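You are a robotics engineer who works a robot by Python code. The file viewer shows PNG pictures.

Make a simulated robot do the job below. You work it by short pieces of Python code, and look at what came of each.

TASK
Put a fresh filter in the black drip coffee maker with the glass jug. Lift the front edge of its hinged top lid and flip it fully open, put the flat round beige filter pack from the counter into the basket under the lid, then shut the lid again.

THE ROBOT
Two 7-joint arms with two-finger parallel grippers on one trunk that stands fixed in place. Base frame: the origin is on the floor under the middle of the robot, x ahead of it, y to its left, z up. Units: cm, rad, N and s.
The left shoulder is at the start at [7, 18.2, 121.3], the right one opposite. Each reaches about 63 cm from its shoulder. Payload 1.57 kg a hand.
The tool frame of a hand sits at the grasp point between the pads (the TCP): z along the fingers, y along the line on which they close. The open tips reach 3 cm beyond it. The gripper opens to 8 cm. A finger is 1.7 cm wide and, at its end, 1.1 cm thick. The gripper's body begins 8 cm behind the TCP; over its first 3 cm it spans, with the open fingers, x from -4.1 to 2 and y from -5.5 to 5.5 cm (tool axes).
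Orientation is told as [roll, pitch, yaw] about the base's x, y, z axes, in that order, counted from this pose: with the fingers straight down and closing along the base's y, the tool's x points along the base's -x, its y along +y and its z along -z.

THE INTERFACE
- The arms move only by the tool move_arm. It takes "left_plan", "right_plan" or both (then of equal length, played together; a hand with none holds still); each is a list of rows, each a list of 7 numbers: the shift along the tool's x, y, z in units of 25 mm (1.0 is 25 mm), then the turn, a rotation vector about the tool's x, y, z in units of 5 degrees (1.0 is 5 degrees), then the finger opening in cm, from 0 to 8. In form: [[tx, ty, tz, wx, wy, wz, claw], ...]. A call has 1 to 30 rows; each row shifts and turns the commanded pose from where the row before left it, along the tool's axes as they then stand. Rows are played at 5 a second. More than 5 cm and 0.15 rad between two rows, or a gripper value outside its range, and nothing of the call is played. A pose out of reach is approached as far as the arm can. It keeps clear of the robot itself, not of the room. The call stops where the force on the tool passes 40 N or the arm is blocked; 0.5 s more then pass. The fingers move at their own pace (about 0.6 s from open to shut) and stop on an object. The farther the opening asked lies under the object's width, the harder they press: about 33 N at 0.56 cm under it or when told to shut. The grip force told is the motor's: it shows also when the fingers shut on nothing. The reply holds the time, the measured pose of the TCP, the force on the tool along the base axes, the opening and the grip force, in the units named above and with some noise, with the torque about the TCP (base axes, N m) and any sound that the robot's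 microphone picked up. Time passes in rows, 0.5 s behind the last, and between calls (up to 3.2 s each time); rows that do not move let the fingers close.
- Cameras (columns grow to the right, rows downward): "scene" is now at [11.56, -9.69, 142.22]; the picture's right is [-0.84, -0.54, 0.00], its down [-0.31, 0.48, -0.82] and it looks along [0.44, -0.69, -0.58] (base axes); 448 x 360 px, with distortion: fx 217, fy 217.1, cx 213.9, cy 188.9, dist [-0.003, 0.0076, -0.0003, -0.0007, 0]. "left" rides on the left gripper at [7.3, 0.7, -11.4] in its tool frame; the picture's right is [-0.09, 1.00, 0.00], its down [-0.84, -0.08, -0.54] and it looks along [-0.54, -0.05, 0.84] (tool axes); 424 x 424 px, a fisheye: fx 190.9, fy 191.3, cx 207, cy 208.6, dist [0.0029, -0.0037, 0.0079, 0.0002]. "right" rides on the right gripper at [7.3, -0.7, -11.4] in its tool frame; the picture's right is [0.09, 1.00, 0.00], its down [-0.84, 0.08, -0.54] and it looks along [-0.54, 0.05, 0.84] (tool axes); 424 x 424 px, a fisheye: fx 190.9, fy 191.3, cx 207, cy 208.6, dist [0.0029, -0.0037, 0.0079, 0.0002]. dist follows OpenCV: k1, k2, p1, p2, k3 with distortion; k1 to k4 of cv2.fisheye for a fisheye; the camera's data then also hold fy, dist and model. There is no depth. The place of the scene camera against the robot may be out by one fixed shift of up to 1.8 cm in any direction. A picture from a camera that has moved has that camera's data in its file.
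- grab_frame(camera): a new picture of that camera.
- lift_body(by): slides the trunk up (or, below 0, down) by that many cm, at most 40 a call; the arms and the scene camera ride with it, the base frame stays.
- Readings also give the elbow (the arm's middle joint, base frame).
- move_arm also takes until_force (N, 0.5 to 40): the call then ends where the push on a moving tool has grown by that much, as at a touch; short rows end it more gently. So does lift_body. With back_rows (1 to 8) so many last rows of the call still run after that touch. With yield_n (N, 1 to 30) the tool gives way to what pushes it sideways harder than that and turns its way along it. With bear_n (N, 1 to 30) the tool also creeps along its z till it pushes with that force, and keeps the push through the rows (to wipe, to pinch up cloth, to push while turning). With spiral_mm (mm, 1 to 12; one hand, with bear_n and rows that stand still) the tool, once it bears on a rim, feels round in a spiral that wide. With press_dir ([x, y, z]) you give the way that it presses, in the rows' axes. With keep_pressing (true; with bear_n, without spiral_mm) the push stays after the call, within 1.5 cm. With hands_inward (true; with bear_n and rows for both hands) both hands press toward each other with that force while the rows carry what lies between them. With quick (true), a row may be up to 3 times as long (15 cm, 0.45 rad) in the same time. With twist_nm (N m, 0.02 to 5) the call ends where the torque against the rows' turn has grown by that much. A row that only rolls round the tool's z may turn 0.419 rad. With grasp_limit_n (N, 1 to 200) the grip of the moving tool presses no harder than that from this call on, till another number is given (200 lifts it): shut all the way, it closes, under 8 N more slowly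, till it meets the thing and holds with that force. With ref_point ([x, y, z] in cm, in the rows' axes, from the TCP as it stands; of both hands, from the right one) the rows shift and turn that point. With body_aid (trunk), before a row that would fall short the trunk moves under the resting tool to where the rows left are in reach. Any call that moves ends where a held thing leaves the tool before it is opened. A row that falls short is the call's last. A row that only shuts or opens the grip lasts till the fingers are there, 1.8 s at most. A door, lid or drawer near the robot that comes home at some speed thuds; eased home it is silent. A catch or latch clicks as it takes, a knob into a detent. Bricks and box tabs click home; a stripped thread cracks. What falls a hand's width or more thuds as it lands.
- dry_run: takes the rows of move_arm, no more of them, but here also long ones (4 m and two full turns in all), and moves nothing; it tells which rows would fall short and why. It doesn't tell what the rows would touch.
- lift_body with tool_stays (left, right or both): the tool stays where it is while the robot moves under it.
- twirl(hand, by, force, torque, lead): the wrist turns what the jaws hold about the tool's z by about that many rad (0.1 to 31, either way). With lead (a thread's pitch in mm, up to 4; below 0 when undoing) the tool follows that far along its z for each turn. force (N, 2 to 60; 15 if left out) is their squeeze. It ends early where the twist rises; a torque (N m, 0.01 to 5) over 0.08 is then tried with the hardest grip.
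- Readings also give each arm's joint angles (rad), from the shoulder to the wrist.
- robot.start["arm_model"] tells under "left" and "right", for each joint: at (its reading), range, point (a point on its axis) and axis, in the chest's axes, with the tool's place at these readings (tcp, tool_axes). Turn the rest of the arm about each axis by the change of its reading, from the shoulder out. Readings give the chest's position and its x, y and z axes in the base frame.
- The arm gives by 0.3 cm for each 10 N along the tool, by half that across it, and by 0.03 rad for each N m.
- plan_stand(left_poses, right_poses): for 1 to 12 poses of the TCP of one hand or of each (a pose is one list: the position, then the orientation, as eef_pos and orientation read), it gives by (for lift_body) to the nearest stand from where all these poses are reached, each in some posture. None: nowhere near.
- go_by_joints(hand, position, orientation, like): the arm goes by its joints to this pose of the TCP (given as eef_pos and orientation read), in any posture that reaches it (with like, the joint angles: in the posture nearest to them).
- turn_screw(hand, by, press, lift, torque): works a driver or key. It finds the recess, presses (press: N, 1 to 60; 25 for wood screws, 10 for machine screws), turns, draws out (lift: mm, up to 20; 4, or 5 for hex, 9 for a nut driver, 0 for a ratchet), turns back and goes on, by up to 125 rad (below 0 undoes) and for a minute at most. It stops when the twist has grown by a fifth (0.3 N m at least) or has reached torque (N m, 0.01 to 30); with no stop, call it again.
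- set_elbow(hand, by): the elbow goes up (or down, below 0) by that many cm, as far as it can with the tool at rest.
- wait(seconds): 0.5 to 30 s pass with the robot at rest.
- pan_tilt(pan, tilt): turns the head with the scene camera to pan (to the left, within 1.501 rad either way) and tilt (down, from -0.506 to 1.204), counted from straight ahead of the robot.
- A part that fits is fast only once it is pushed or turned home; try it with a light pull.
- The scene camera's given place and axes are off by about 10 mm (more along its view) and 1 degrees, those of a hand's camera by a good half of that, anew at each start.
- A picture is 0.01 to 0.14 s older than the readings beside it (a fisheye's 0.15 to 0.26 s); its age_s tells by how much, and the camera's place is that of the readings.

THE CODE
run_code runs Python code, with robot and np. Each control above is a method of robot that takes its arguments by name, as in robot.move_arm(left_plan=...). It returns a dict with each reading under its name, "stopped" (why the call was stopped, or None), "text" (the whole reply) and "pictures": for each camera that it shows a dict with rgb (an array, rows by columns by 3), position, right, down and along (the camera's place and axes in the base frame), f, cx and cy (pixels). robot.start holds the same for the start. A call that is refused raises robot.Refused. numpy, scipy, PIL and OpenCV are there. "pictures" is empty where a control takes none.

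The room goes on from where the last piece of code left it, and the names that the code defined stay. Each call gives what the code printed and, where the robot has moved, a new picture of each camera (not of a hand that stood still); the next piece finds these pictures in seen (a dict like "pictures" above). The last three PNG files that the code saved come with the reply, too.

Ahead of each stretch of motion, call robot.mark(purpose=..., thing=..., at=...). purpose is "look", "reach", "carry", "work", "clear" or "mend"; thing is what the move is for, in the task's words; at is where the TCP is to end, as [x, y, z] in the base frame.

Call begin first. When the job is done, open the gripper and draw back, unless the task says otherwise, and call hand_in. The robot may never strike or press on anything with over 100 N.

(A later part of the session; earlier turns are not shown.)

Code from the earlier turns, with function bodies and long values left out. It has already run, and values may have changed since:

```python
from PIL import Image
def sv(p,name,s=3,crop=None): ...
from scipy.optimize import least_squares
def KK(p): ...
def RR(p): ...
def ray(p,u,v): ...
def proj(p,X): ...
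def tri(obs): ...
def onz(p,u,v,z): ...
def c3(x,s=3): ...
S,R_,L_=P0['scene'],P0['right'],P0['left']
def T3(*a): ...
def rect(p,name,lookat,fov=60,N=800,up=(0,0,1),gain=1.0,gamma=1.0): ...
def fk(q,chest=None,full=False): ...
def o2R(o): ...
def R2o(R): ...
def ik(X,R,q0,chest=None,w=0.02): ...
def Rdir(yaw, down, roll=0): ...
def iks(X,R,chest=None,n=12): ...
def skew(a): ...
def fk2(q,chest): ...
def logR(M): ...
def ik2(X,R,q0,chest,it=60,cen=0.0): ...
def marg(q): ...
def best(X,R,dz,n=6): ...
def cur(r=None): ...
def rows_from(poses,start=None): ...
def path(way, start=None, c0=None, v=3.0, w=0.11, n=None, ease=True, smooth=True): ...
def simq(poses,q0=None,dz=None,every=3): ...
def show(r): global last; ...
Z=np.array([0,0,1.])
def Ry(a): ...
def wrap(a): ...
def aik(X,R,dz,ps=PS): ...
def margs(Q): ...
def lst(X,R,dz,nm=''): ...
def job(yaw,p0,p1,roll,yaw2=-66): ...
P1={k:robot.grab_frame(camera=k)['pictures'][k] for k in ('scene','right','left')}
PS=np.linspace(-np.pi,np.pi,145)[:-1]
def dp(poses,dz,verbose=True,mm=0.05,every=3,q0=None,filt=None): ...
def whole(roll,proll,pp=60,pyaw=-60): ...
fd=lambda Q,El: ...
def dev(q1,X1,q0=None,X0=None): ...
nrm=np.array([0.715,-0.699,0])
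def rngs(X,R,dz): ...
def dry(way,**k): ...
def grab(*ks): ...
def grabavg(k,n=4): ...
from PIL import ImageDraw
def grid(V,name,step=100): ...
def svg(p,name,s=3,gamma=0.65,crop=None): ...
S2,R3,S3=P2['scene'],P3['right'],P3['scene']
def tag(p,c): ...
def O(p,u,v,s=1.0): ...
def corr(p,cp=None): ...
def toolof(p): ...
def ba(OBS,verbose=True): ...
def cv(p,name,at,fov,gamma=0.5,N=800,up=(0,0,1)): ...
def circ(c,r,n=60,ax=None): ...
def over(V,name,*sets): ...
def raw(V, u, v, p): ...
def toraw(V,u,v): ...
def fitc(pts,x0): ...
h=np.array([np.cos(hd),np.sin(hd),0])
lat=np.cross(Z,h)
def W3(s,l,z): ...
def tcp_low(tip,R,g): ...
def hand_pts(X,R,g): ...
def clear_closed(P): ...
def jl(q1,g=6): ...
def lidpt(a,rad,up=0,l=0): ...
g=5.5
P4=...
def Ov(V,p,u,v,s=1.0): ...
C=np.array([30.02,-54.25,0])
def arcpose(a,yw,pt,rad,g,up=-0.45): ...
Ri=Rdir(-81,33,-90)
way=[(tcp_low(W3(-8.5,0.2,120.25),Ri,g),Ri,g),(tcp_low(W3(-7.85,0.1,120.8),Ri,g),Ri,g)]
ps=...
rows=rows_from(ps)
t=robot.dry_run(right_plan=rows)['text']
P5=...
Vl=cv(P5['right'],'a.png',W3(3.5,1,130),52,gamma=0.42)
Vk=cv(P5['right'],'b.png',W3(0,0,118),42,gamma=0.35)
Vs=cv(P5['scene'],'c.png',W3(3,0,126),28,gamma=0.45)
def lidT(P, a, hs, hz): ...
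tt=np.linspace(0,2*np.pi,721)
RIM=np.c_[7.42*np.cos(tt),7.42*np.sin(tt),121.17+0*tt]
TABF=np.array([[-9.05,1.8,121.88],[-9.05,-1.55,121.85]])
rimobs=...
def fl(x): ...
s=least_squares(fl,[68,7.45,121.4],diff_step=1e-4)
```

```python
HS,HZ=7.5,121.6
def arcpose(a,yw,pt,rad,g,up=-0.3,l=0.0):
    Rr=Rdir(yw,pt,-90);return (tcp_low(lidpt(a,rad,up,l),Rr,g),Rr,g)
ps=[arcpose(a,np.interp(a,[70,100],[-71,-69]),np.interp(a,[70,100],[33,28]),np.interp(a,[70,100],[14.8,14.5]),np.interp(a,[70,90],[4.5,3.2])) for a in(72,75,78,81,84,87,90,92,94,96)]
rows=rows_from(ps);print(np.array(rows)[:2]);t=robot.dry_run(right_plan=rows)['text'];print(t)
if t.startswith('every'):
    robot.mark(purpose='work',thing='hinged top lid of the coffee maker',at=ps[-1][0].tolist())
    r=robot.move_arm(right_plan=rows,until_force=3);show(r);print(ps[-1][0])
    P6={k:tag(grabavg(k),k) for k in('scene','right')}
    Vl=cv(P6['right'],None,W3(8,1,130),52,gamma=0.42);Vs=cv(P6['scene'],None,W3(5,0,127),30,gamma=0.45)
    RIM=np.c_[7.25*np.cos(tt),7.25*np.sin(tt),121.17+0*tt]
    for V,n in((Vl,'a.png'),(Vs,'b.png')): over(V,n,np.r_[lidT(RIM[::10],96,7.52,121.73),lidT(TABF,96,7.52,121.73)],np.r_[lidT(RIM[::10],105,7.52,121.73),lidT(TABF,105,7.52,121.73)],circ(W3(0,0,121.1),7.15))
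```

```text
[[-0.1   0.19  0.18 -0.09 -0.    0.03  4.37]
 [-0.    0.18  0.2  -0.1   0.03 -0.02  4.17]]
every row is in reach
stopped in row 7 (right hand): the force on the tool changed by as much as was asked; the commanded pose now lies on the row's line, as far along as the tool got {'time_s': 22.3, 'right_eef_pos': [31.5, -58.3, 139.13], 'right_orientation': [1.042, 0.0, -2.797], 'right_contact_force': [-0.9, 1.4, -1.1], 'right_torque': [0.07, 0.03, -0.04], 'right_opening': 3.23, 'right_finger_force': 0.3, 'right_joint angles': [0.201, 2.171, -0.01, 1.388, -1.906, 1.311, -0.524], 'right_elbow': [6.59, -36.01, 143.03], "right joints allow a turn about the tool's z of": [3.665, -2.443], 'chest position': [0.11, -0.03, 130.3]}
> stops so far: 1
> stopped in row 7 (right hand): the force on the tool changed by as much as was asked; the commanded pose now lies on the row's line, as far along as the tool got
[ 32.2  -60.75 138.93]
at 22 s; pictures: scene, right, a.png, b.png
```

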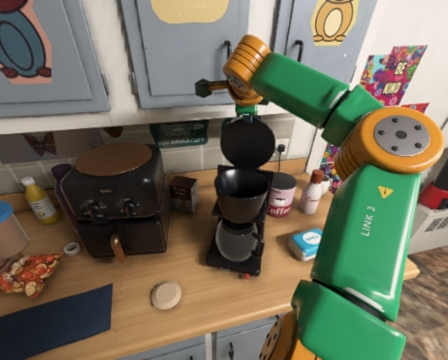

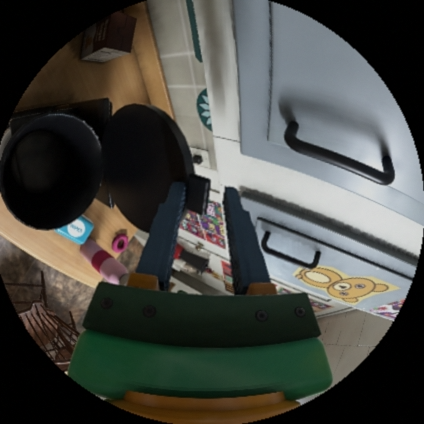

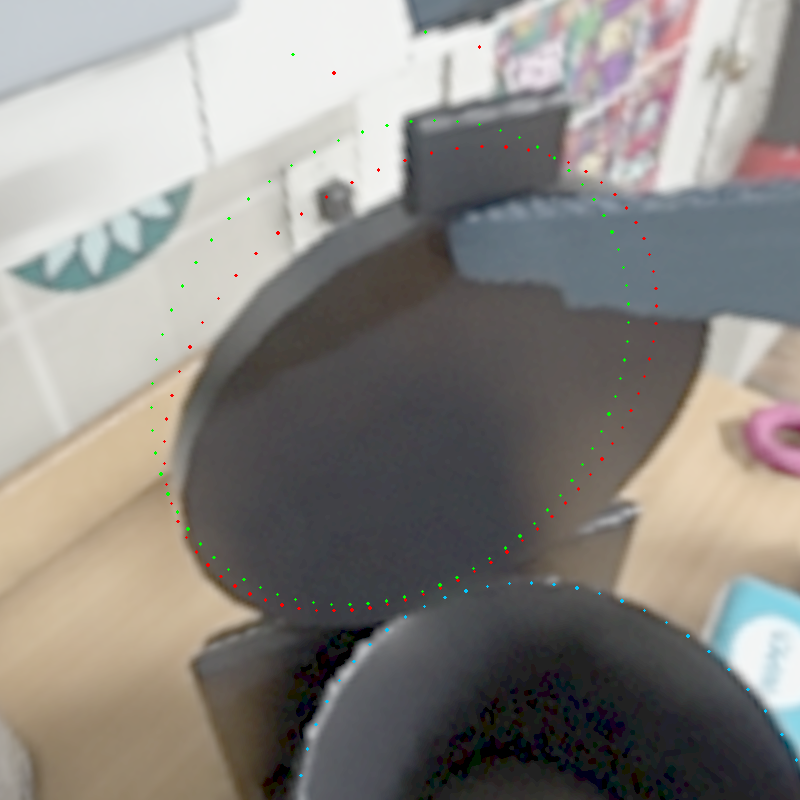

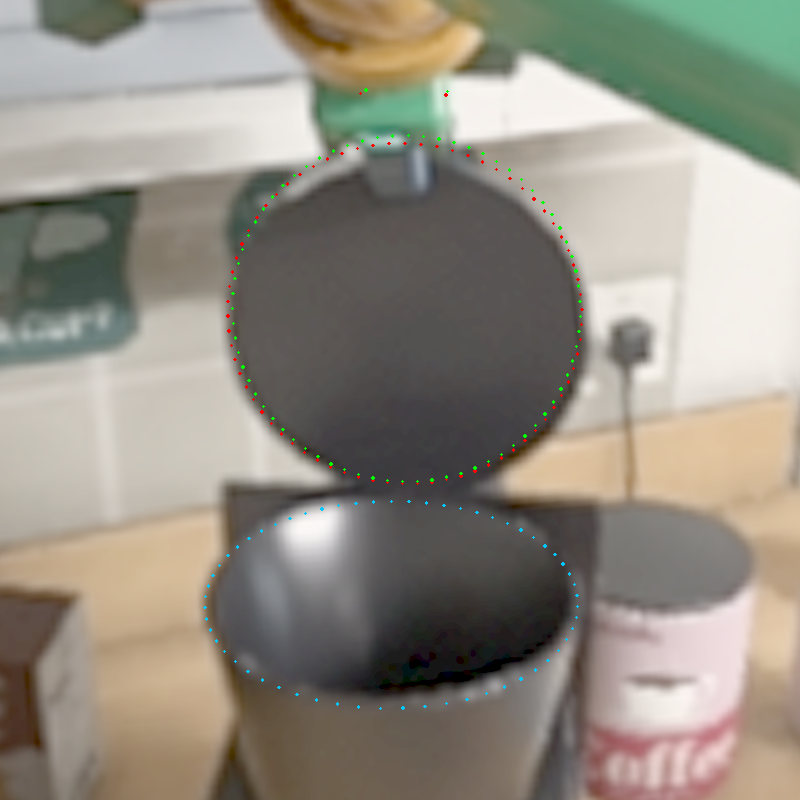

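```python
r=robot.wait(seconds=1.0);show(r)
def fitlid(rimobs,tabobs,x0,fix=True):
    def fl(x):
        res=[];Pw=lidT(RIM,*x)
        for V,pts in rimobs:
            q=proj(V,Pw)
            for p in pts: res.append(np.linalg.norm(q-p,axis=1).min()/5)
        for V,pts in tabobs: res+=list((proj(V,lidT(TABF,*x))-pts).ravel()/4)
        if fix: res+=[(x[1]-7.52)/0.2,(x[2]-121.7)/0.2]
        return res
    s=least_squares(fl,x0,diff_step=1e-4);print(s.x,np.round(s.fun,1));return s.x
x6=fitlid([(Vl,[(185,500),(205,410),(270,315),(350,250),(215,580),(270,615),(705,340),(680,420),(610,500)]),(Vs,[(228,320),(250,230),(585,320),(560,230),(550,425),(280,430)])],[(Vl,[[412,122],[566,95]])],[85,7.5,121.7])
print(lidT(TABF,*x6))
over(Vl,'a.png',np.r_[lidT(RIM[::10],*x6),lidT(TABF,*x6)])
# has the maker moved? compare the scene pictures
d=np.abs(P6['scene']['rgb'].astype(int)-P5['scene']['rgb'].astype(int)).astype(np.uint8)
Image.fromarray(np.clip(d[100:290,160:320].astype(int)*4,0,255).astype(np.uint8)).resize((800,950),Image.BICUBIC).save('b.png')
```

```text
None {'time_s': 23.3, 'right_eef_pos': [31.5, -58.3, 139.13], 'right_orientation': [1.042, 0.0, -2.797], 'right_contact_force': [-1.3, 1.7, 0.6], 'right_mean force': [-0.89, 2.06, 0.16], 'right_torque': [0.08, 0.05, -0.01], 'right_opening': 3.23, 'right_finger_force': 1.1, 'right_joint angles': [0.201, 2.171, -0.01, 1.388, -1.906, 1.311, -0.524], 'right_elbow': [6.59, -36.01, 143.03], 'chest position': [0.12, -0.03, 130.3]}
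> stops so far: 1
[ 86.36   7.5  122.08] [ 0.4  1.9  3.5  3.7  1.7  0.7  0.8  2.7  2.1  1.5  0.3  0.2  1.5  0.6  1.3 -2.8 -1.6 -0.4 -3.  -0.1  1.9]
[[ 33.76 -59.58 138.58]
 [ 30.58 -60.64 138.58]]
at 23 s; pictures: scene, a.png, b.png
```

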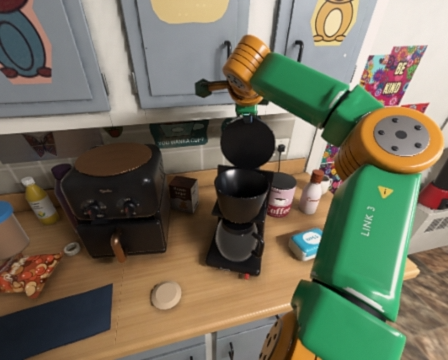

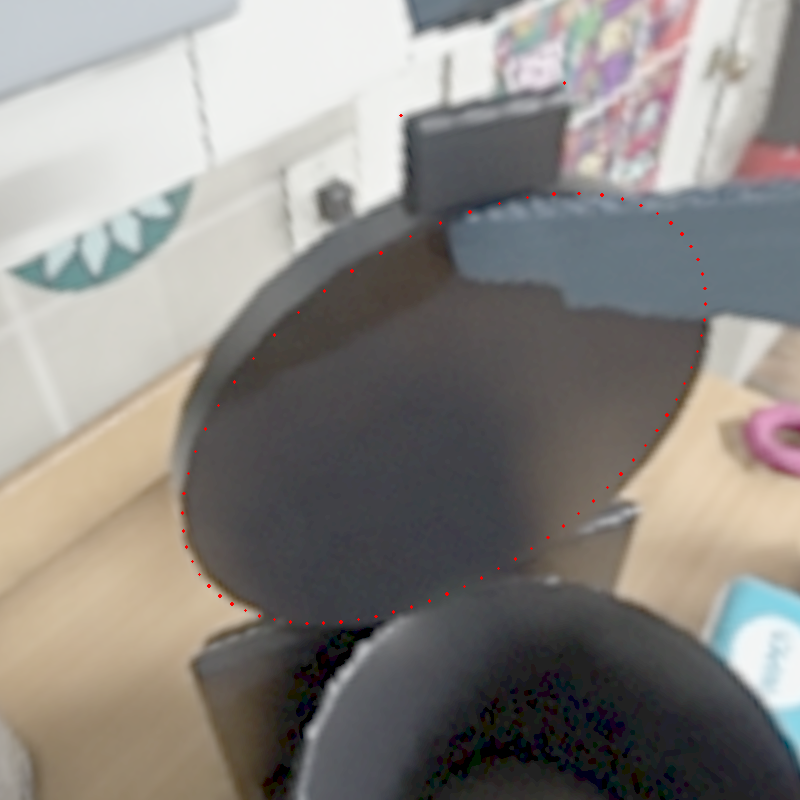

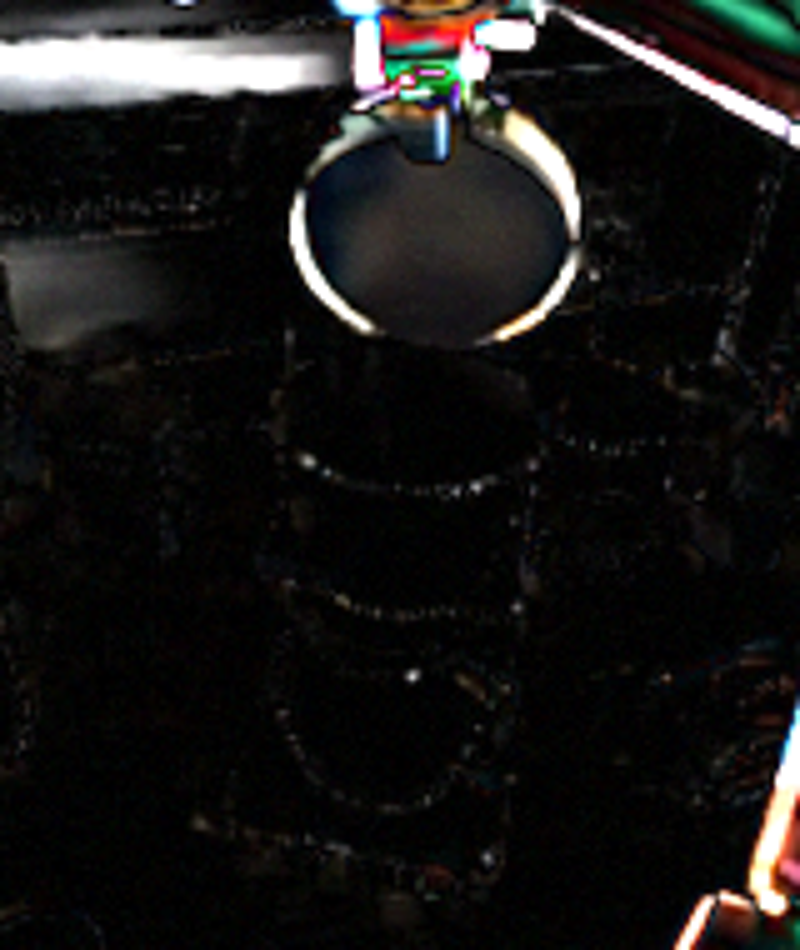

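```python
X,R=cur();ps=[(X+h*0.08*(k+1),R,3.2) for k in range(8)]
robot.mark(purpose='work',thing='hinged top lid of the coffee maker',at=ps[-1][0].tolist())
r=robot.move_arm(right_plan=rows_from(ps),until_force=3);show(r);print('moved',(cur()[0]-X)@h)
P7={k:tag(grabavg(k),k) for k in('scene','right')}
Vl=cv(P7['right'],None,W3(8,1,130),52,gamma=0.42)
over(Vl,'a.png',np.r_[lidT(RIM[::10],*x6),lidT(TABF,*x6)],circ(W3(0,0,121.1),7.15))
```

```text
None {'time_s': 25.2, 'right_eef_pos': [31.54, -58.78, 139.18], 'right_orientation': [1.039, 0.0, -2.797], 'right_contact_force': [-0.9, 3.9, -0.1], 'right_torque': [0.1, 0.03, -0.04], 'right_opening': 3.3, 'right_finger_force': 0.9, 'right_joint angles': [0.178, 2.169, 0.0, 1.347, -1.897, 1.295, -0.548], 'right_elbow': [6.69, -36.1, 142.65], "right joints allow a turn about the tool's z of": [3.665, -2.443], 'chest position': [0.15, 0.07, 130.32]}
> stops so far: 1
moved 0.4668716424659618
at 25 s; pictures: scene, right, a.png
```

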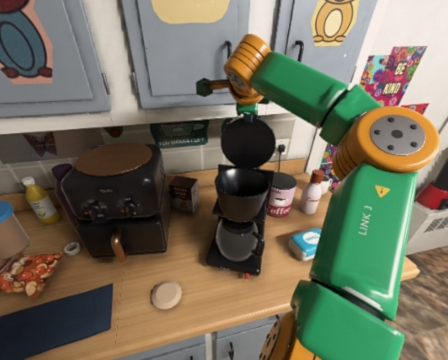

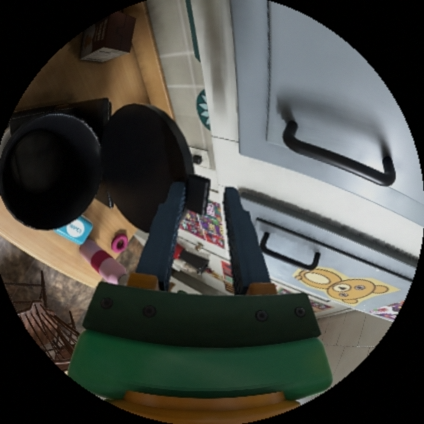

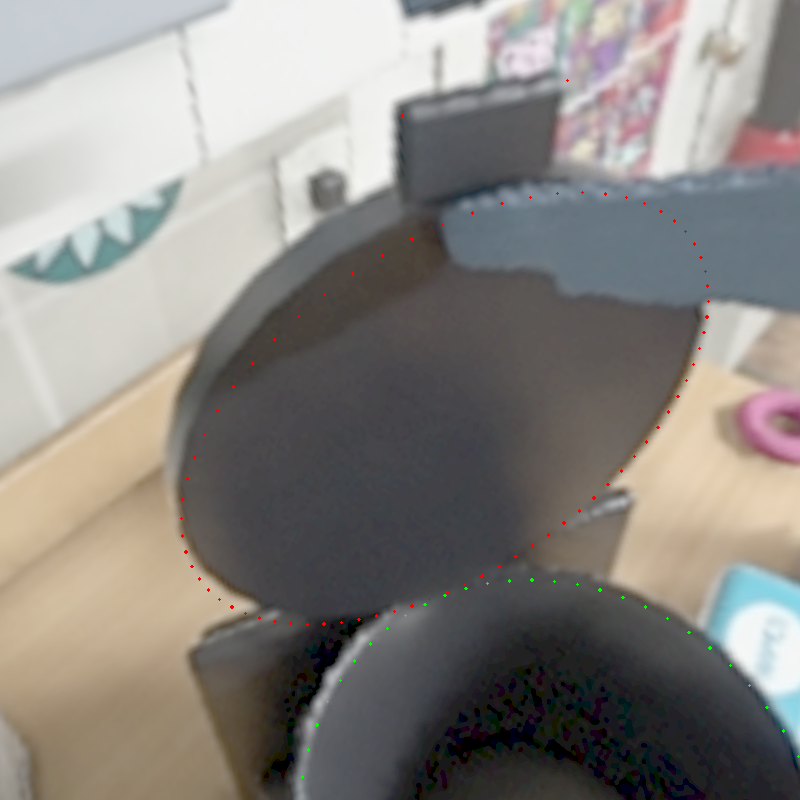

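```python
X,R=cur();ps=[(X-h*d,R,3.2) for d in (0.12,0.27,0.45,0.7,1.1,1.7,2.4,2.9)]
robot.mark(purpose='clear',thing='hinged top lid of the coffee maker',at=ps[-1][0].tolist())
r=robot.move_arm(right_plan=rows_from(ps));show(r)
P8={k:tag(grabavg(k),k) for k in('scene','right')}
Vl=cv(P8['right'],None,W3(8,1,130),52,gamma=0.42)
over(Vl,'a.png',np.r_[lidT(RIM[::10],*x6),lidT(TABF,*x6)],circ(W3(0,0,121.1),7.15));
Vl8=Vl;grid(Vl,'b.png')
```

```text
None {'time_s': 27.1, 'right_eef_pos': [30.58, -56.43, 139.13], 'right_orientation': [1.044, -0.001, -2.795], 'right_contact_force': [1.0, -0.1, -0.1], 'right_torque': [0.01, -0.03, 0.0], 'right_opening': 3.22, 'right_finger_force': 0.1, 'right_joint angles': [0.304, 2.189, -0.052, 1.536, -1.913, 1.377, -0.452], 'right_elbow': [5.35, -36.13, 142.75], "right joints allow a turn about the tool's z of": [3.665, -2.618], 'chest position': [0.1, -0.19, 130.33]}
> stops so far: 1
at 27 s; pictures: scene, right, a.png, b.png
```

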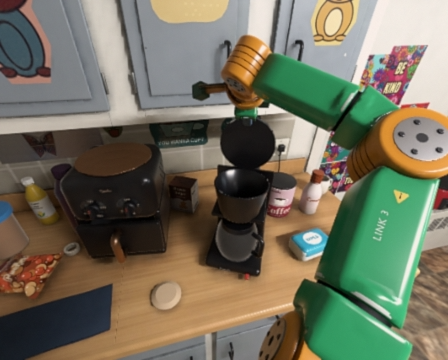

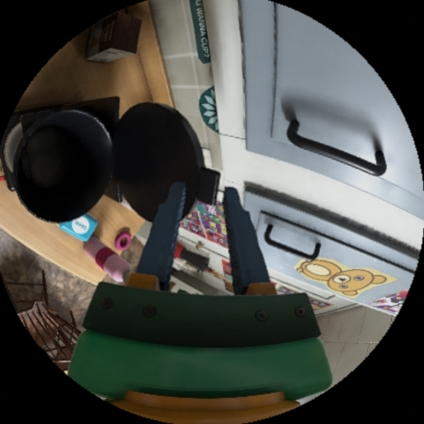

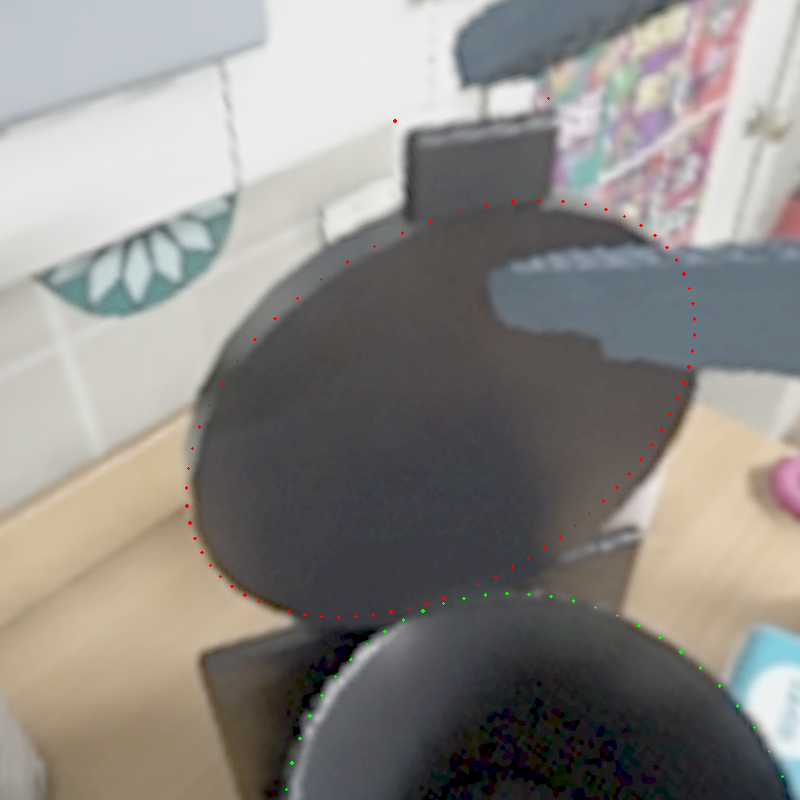

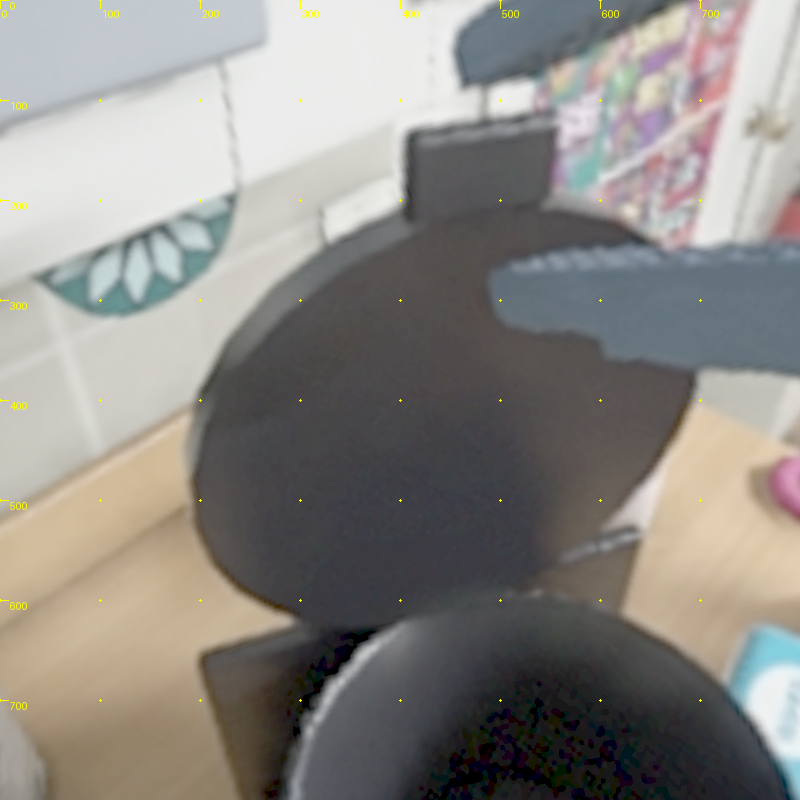

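```python
x8=fitlid([(Vl8,[(197,480),(232,370),(290,295),(350,252),(225,575),(280,612),(692,385),(660,460),(600,525),(600,222)])],[(Vl8,[[413,136],[556,122]])],[85,7.5,121.7])
from scipy.ndimage import map_coordinates, gaussian_filter
def beige(p):
    im=p['rgb'].astype(float)+1;return im[...,2]/im[...,0]   # blue/red: pack is greyer than wood
def edgepts(p,c,r0,n=48,span=0.9,sig=None):
    pc_=corr(p);out=[];im=p['rgb'].astype(float)
    ch_=im[...,2]-0.55*im[...,0] if sig is None else sig
    for t in np.linspace(0,2*np.pi,n,endpoint=False):
        rr=np.linspace(r0-span,r0+span,61);P=np.array(c)+rr[:,None]*[np.cos(t),np.sin(t),0];q=proj(pc_,P)
        v=map_coordinates(ch_,[q[:,1],q[:,0]],order=3);gq=-np.gradient(gaussian_filter(v,2));k=gq[4:-4].argmax()+4;out.append((*q[k],gq[k]))
    return np.array(out)
views=[R_,P1['right'],R3,S,S2,S3,P8['scene'],L_]
for p,c in zip(views,'right right right scene scene scene scene left'.split()):
    tag(p,c);E=edgepts(p,[39.95,-30.7,92.7],4.1);pc_=corr(p)
    P=np.array([onz(pc_,u,v,92.7) for u,v,_ in E])
    s=least_squares(lambda x:np.hypot(P[:,0]-x[0],P[:,1]-x[1])-x[2],[40,-30.7,4.1],loss='soft_l1',f_scale=0.08);print(c,s.x,np.std(s.fun).round(2))
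Va=cv(R3,None,[39.95,-30.7,92.7],16,gamma=0.9);over(Va,'a.png',circ([39.95,-30.7,92.7],4.1),circ([39.93,-30.7,93.6],2.8))
Va=cv(L_,None,[39.95,-30.7,92.7],12,gamma=0.9);over(Va,'b.png',circ([39.95,-30.7,92.7],4.1),circ([39.93,-30.7,93.6],2.8))
```

```text
[ 85.81   7.38 122.08] [ 1.2  1.7  3.8  3.9  1.7  0.6  0.7  2.   2.   1.  -3.2 -0.8 -0.5 -3.2 -0.7  1.9]
right [ 39.93 -30.75   4.16] 0.3
right [ 40.13 -30.83   4.14] 0.33
right [ 40.19 -30.96   4.19] 0.03
scene [ 39.86 -30.76   4.07] 0.25
scene [ 39.93 -30.76   4.13] 0.25
scene [ 40.07 -30.82   4.15] 0.27
scene [ 40.05 -30.84   4.15] 0.26
left [ 40.01 -30.57   4.01] 0.26
at 27 s; pictures: a.png, b.png
```

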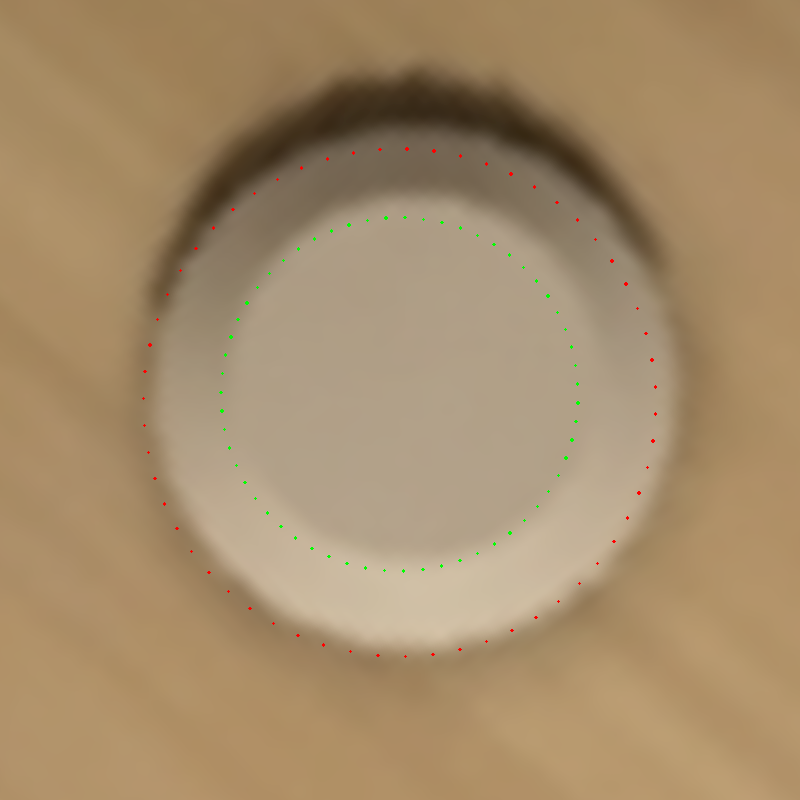

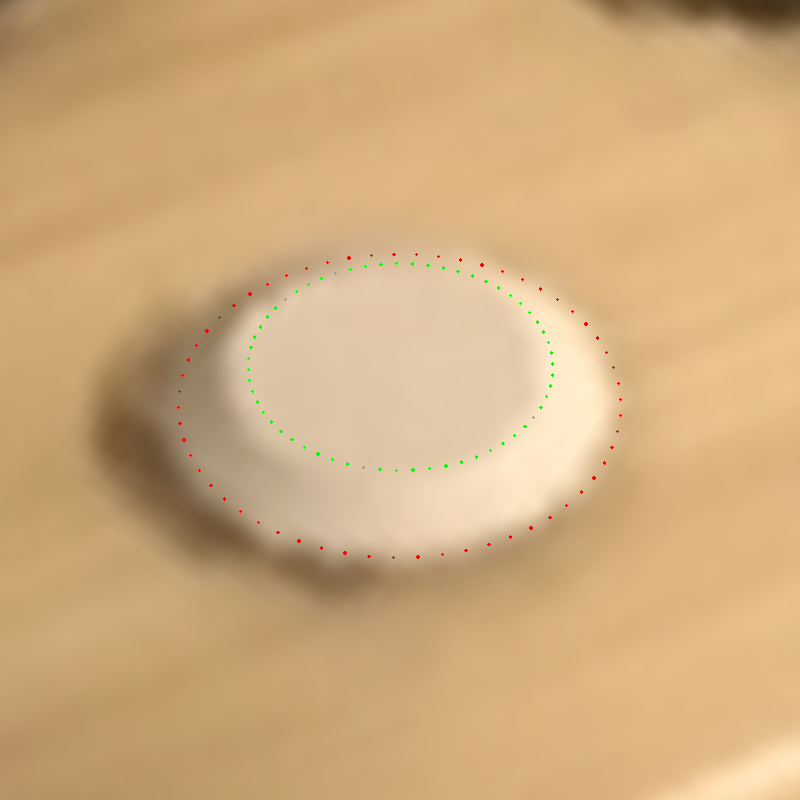

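```python
PK=np.array([40.1,-30.85,92.65]);PR=4.17
def grasp_pose(pk,yaw,pt,d,ztip):
    # near (+x) edge of the fingers passes d beyond the pack's centre at the rim's height; lowest tip corner at ztip
    R=Rdir(yaw,pt,180);f=np.array([np.cos(np.radians(yaw)),np.sin(np.radians(yaw)),0])
    e=pk+d*f;corner=e+R[:,2]*(pk[2]-ztip)/(-R[2,2])
    return corner-3*R[:,2]-0.85*R[:,0],R
for yaw in(-25,-35,-45):
  for pt in(65,72):
    Xg,Rg=grasp_pose(PK,yaw,pt,2.0,91.9)
    way=[([29.5,-47,136],Rdir(-64,42,-110),5),([35,-37.5,121],Rdir((yaw-60)/2,62,-160),8),(Xg+[-0.8,0.5,9],Rg,8),(Xg,Rg,8)]
    Xb,Rb=grasp_pose(W3(0,0,118.3),-60,pt,1.4,117.5)
    way2=[(Xg+[-0.8,0,12],Rg,8),([36,-39,124],Rdir(-50,pt,180),8),(Xb+[0,0,8],Rb,8),(Xb,Rb,8)]
    ps=path(way+way2,n=30,ease=False)
    print(yaw,pt,Xg,robot.dry_run(right_plan=rows_from(ps))['text'])
```

```text
-25 65 [ 41.78 -31.63  94.98] right hand would fall short: row 17, 18 (row 17: joint 1, 2 at its end (1 is at the shoulder); short by 3.4 cm and 0.0 rad; another posture of the arm reaches the last pose; with body_aid the robot looks for a place from which the rows are in reach)
-25 72 [ 42.03 -31.75  95.02] right hand would fall short: row 16, 17, 18 (row 16: joint 1, 2 at its end (1 is at the shoulder); short by 0.4 cm and 0.0 rad; another posture of the arm reaches the last pose; with body_aid the robot looks for a place from which the rows are in reach)
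-35 65 [ 41.62 -31.91  94.98] right hand would fall short: row 16, 17, 18 (row 16: joint 1, 2 at its end (1 is at the shoulder); short by 1.7 cm and 0.0 rad; another posture of the arm reaches the last pose; with body_aid the robot looks for a place from which the rows are in reach)
-35 72 [ 41.84 -32.07  95.02] right hand would fall short: row 16, 17 (row 16: joint 1, 2 at its end (1 is at the shoulder); short by 1.8 cm and 0.0 rad; another posture of the arm reaches the last pose; with body_aid the robot looks for a place from which the rows are in reach)
-45 65 [ 41.41 -32.16  94.98] right hand would fall short: row 16, 17 (row 16: joint 1, 2 at its end (1 is at the shoulder); short by 3.1 cm and 0.0 rad; another posture of the arm reaches the last pose; with body_aid the robot looks for a place from which the rows are in reach)
-45 72 [ 41.6  -32.35  95.02] right hand would fall short: row 16, 17 (row 16: joint 1, 2 at its end (1 is at the shoulder); short by 3.0 cm and 0.0 rad; another posture of the arm reaches the last pose; with body_aid the robot looks for a place from which the rows are in reach)
at 27 s; pictures: scene
```

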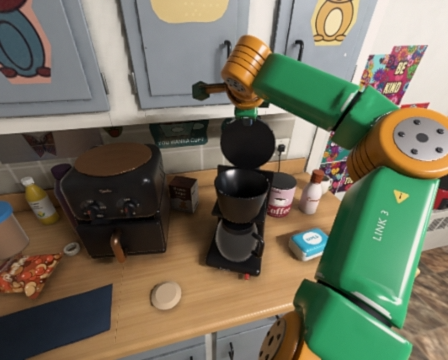

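```python
def b3best(X,R,dz_):
    Q,El,W=aik(X,R,dz_,PS);m=margs(Q)
    if not len(Q): return None
    ok=(Q[:,1]>1.6)&(Q[:,5]>0)&(Q[:,4]<0)
    if not ok.any(): return None
    i=np.argmax(np.where(ok,m,-9));return round(float(m[i]),2),Q[i],El[i].round()
for yaw,pt in((-30,70),(-45,70),(-30,76)):
    Xg,Rg=grasp_pose(PK,yaw,pt,2.0,91.9)
    for dz_ in(9,5,2,0,-3): print(yaw,pt,dz_,b3best(Xg,Rg,dz_))
for pt in(62,68,74):
    Xb,Rb=grasp_pose(W3(0,0,118.3),-60,pt,1.4,117.5);print(pt,Xb,b3best(Xb,Rb,9),b3best(Xb+[-1,2,7],Rb,9))
```

```text
-30 70 9 (-0.17, array([-1.32,  2.73,  0.02,  1.47, -1.7 ,  0.15, -1.37]), array([ 27., -27., 133.]))
-30 70 5 (0.01, array([-1.15,  2.56,  0.15,  1.6 , -1.63,  0.36, -1.6 ]), array([ 25., -30., 132.]))
-30 70 2 (0.12, array([-1.03,  2.45,  0.23,  1.66, -1.6 ,  0.51, -1.72]), array([ 23., -32., 130.]))
-30 70 0 (0.18, array([-0.97,  2.36,  0.31,  1.7 , -1.6 ,  0.64, -1.79]), array([ 21., -33., 128.]))
-30 70 -3 (0.27, array([-0.88,  2.29,  0.38,  1.73, -1.57,  0.78, -1.87]), array([ 20., -34., 126.]))
-45 70 9 (-0.18, array([-1.33,  2.74,  0.07,  1.44, -1.51,  0.28, -1.3 ]), array([ 27., -27., 133.]))
-45 70 5 (-0.02, array([-1.17,  2.57,  0.21,  1.57, -1.59,  0.49, -1.39]), array([ 25., -30., 131.]))
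-45 70 2 (0.08, array([-1.06,  2.49,  0.27,  1.63, -1.58,  0.62, -1.47]), array([ 23., -31., 130.]))
-45 70 0 (0.14, array([-1.01,  2.4 ,  0.35,  1.67, -1.59,  0.74, -1.52]), array([ 22., -32., 128.]))
-45 70 -3 (0.23, array([-0.93,  2.33,  0.43,  1.7 , -1.58,  0.88, -1.59]), array([ 21., -33., 126.]))
-30 76 9 (-0.19, array([-1.35,  2.74, -0.01,  1.32, -0.47,  0.24, -2.57]), array([ 27., -27., 132.]))
-30 76 5 (-0.03, array([-1.17,  2.59,  0.14,  1.44, -1.  ,  0.4 , -2.2 ]), array([ 25., -29., 131.]))
-30 76 2 (0.08, array([-1.07,  2.49,  0.23,  1.51, -1.17,  0.55, -2.13]), array([ 23., -31., 130.]))
-30 76 0 (0.14, array([-1.01,  2.41,  0.31,  1.54, -1.25,  0.67, -2.12]), array([ 22., -32., 128.]))
-30 76 -3 (0.23, array([-0.92,  2.34,  0.39,  1.57, -1.29,  0.81, -2.13]), array([ 21., -33., 126.]))
62 [ 30.6  -55.26 120.55] (0.65, array([ 0.32,  1.89, -0.31,  1.37, -1.62,  1.3 , -2.35]), array([  7., -39., 137.])) (0.52, array([ 0.26,  2.03, -0.1 ,  1.34, -1.51,  1.49, -2.39]), array([  7., -38., 140.]))
68 [ 30.71 -55.45 120.6 ] (0.51, array([-0.02,  1.84,  0.09,  1.15, -1.58,  1.44, -2.49]), array([  9., -39., 136.])) (0.47, array([ 0.02,  2.07,  0.04,  1.1 , -1.37,  1.53, -2.53]), array([  9., -37., 141.]))
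74 [ 30.83 -55.65 120.62] (0.35, array([-0.55,  1.86,  0.67,  0.84, -1.59,  1.57, -2.66]), array([ 12., -39., 136.])) (0.32, array([-0.31,  2.06,  0.4 ,  0.78, -1.4 ,  1.68, -2.69]), array([ 12., -37., 140.]))
at 27 s; pictures: none, as the robot has not moved
```

```python
YAW,PIT=-35,70
Xg,Rg=grasp_pose(PK,YAW,PIT,2.0,91.9)
way=[([29.8,-48,136],Rdir(-64,40,-108),5),([35.5,-38,124],Rdir(-48,58,-150),8),(Xg+[0,0,14],Rg,8)]
ps=path(way,v=3.2,w=0.12);print(len(ps),min(clear_closed(hand_pts(*p)) for p in ps))
rows=rows_from(ps);t=robot.dry_run(right_plan=rows)['text'];print(t)
if t.startswith('every'):
    robot.mark(purpose='reach',thing='flat round beige filter pack',at=(Xg+[0,0,4]).tolist())
    r=robot.move_arm(right_plan=rows);show(r)
    P9={k:tag(grabavg(k,2),k) for k in('right',)}
    if r['stopped'] is None:
        r=robot.lift_body(by=-10);show(r)
    P10={k:tag(grabavg(k),k) for k in('scene','right')}
    Va=cv(P10['right'],None,PK,60,gamma=0.9);over(Va,'a.png',circ(PK,PR),circ(PK+[0,0,0.9],2.9))
```

```text
21 3.1616790613301764
every row is in reach
None {'time_s': 32.0, 'right_eef_pos': [41.92, -31.85, 108.93], 'right_orientation': [0.002, -0.35, -0.61], 'right_contact_force': [-0.1, -0.2, -0.2], 'right_torque': [0.02, 0.0, -0.03], 'right_opening': 7.82, 'right_finger_force': 0.0, 'right_joint angles': [-0.812, 2.297, 0.387, 1.765, -1.545, 0.857, -1.787], 'right_elbow': [19.52, -34.13, 139.17], "right joints allow a turn about the tool's z of": [4.887, -1.222], 'chest position': [0.26, -0.15, 130.19]}
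> stops so far: 1
None {'time_s': 33.7, 'right_eef_pos': [41.74, -31.9, 99.02], 'right_orientation': [0.003, -0.352, -0.611], 'right_contact_force': [-0.3, 0.1, -0.5], 'right_torque': [0.0, 0.0, -0.01], 'right_opening': 7.82, 'right_finger_force': 0.0, 'right_joint angles': [-0.815, 2.288, 0.394, 1.766, -1.553, 0.864, -1.785], 'right_elbow': [19.19, -34.24, 129.43], 'chest position': [0.3, -0.07, 120.39]}
> stops so far: 1
at 34 s; pictures: scene, right, left, a.png
```

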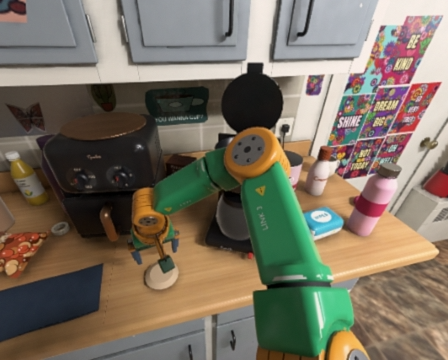

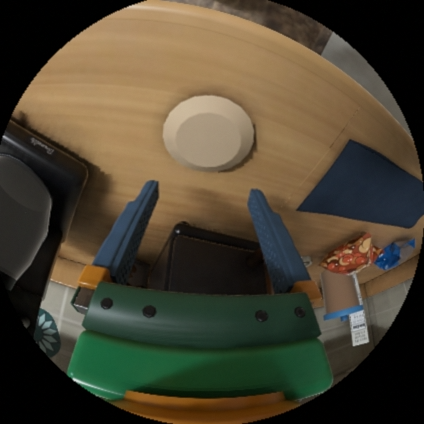

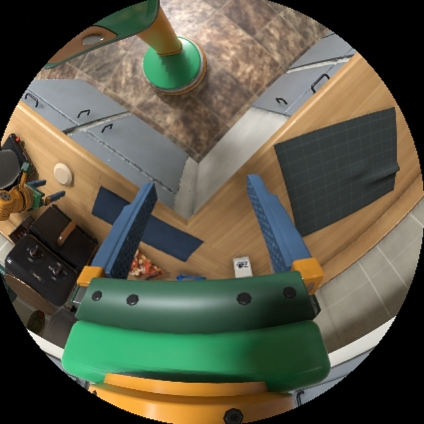

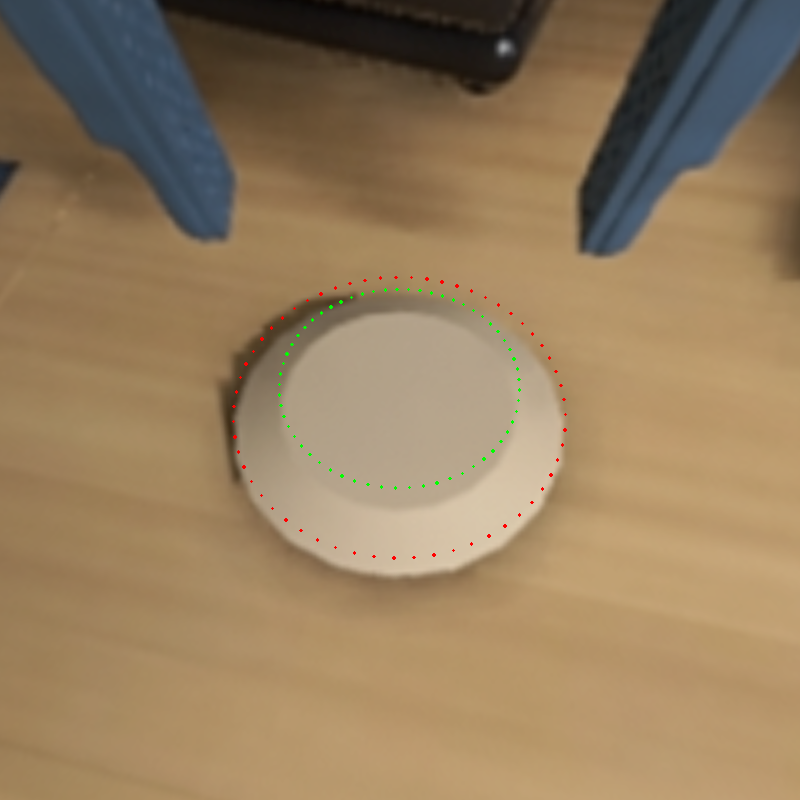

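```python
Vp=cv(P10['right'],None,PK+[-0.4,0.3,0],34,gamma=0.9);Vq=cv(P9['right'],None,PK+[-0.4,0.3,0],22,gamma=0.9)
def ridge(V,c,r0,span,n=72,mode='b'):
    im=V['rgb'].astype(float);out=[]
    ch_=gaussian_filter(im[...,2]-0.45*im[...,0],2) if mode=='b' else gaussian_filter(im.mean(2),2)
    for t in np.linspace(0,2*np.pi,n,endpoint=False):
        rr=np.linspace(r0-span,r0+span,81);P=np.array(c)+rr[:,None]*[np.cos(t),np.sin(t),0];q=proj(V,P)
        v=map_coordinates(ch_,[q[:,1],q[:,0]],order=1);gq=-np.gradient(v)
        if mode!='b': gq=np.abs(gq)
        k=gq[3:-3].argmax()+3;out.append((*q[k],gq[k]))
    return np.array(out)
c0=PK+[-0.45,0.32,0];Vr=cv(R3,None,PK,16,gamma=0.9)
ED=[(V,ridge(V,c,4.15,0.5),ridge(V,c+[0,0,0.9],2.9,0.4,mode='g')) for V,c in((Vp,c0),(Vq,c0),(Vr,PK))]
for (V,E,T),n in zip(ED,'abc'):
    im=Image.fromarray(V['rgb']);d=ImageDraw.Draw(im)
    for u,v,w in E: d.ellipse([u-2,v-2,u+2,v+2],fill=(255,0,0))
    for u,v,w in T: d.ellipse([u-2,v-2,u+2,v+2],fill=(0,255,0) if w>np.median(T[:,2]) else (0,90,0))
    im.save(n+'.png')
def fitpk(ED):
    RS=[([ray(V,u,v) for u,v,w in E],[ray(V,u,v) for u,v,w in T if w>np.percentile(T[:,2],35)]) for V,E,T in ED]
    def f(x):
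        res=[]
        for A,B in RS:
            res+=[np.hypot(*((o+d*(x[2]-o[2])/d[2])[:2]-x[:2]))-x[3] for o,d in A]+[np.hypot(*((o+d*(x[4]-o[2])/d[2])[:2]-x[:2]))-x[5] for o,d in B]
        return res
    s=least_squares(f,[39.7,-30.5,92.5,4.15,93.4,2.9],loss='soft_l1',f_scale=0.05);return s.x,np.median(np.abs(s.fun))
print(fitpk(ED[:2]),fitpk(ED),fitpk([ED[0],ED[2]]))
```

```text
(array([ 40.61, -31.01,  90.99,   4.45,  91.75,   3.12]), np.float64(0.05801516247751781)) (array([ 40.39, -30.94,  91.39,   4.34,  92.17,   3.02]), np.float64(0.06275191167099159)) (array([ 40.35, -30.96,  91.4 ,   4.36,  92.17,   3.02]), np.float64(0.041696950046745895))
at 34 s; pictures: a.png, b.png, c.png
```

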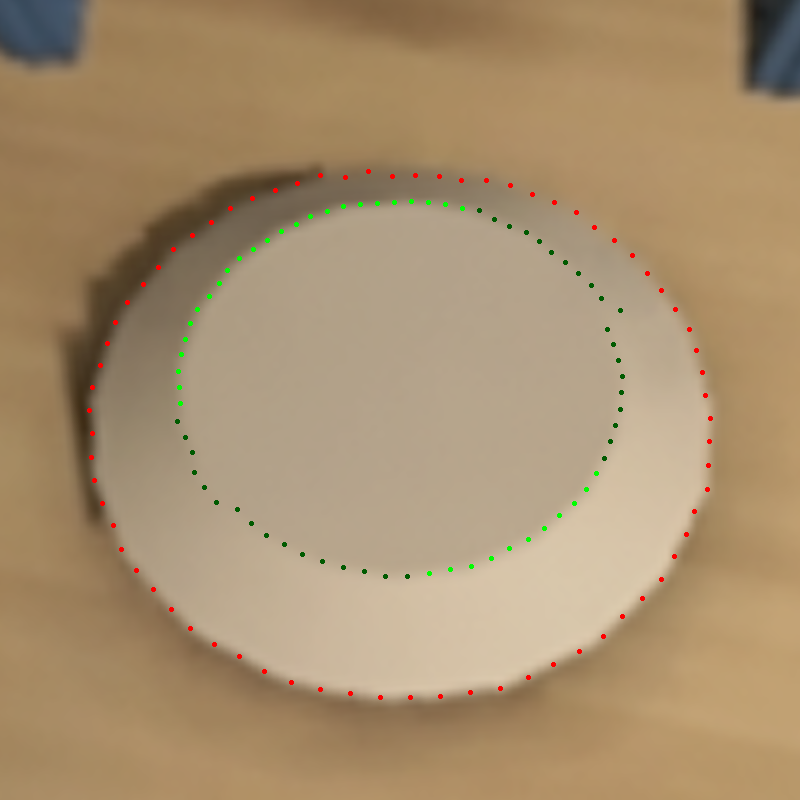

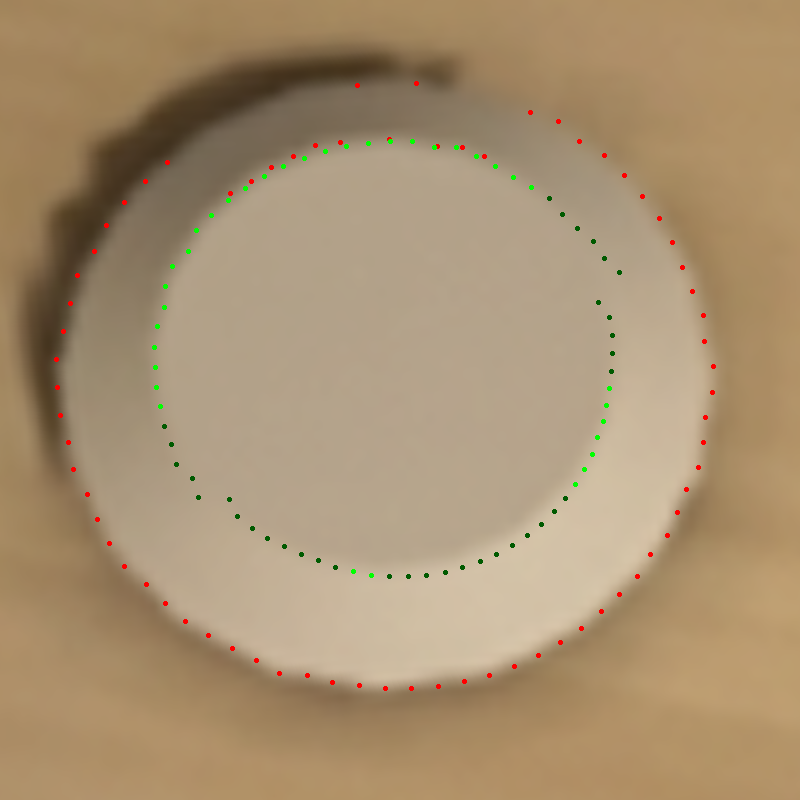

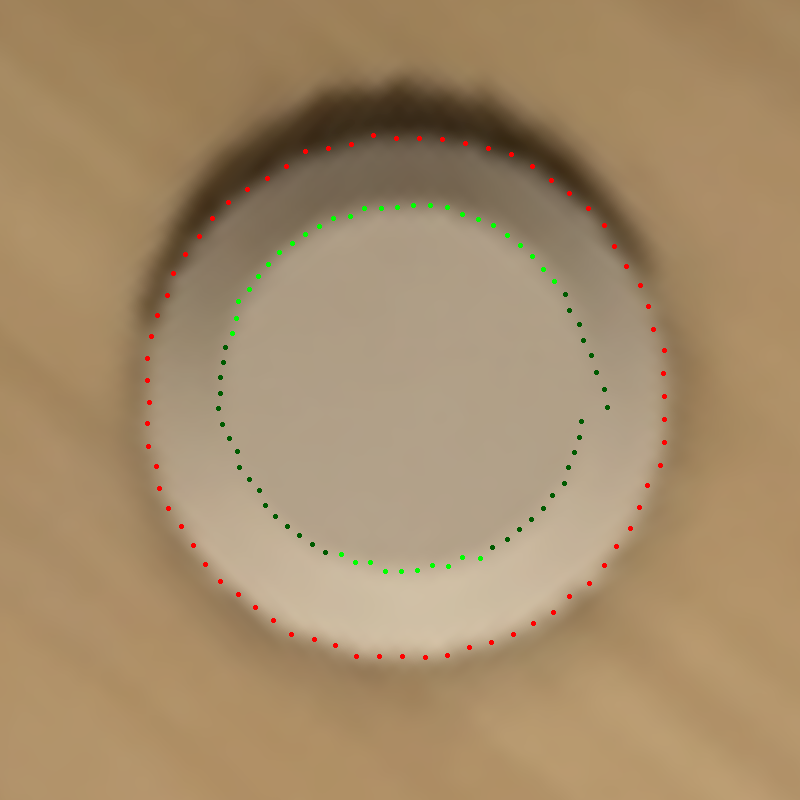

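```python
P10['left']=tag(grabavg('left',2),'left')
svg(P9['right'],'a.png');svg(P10['right'],'b.png');svg(P10['scene'],'c.png')
```

```text
at 34 s; pictures: a.png, b.png, c.png
```

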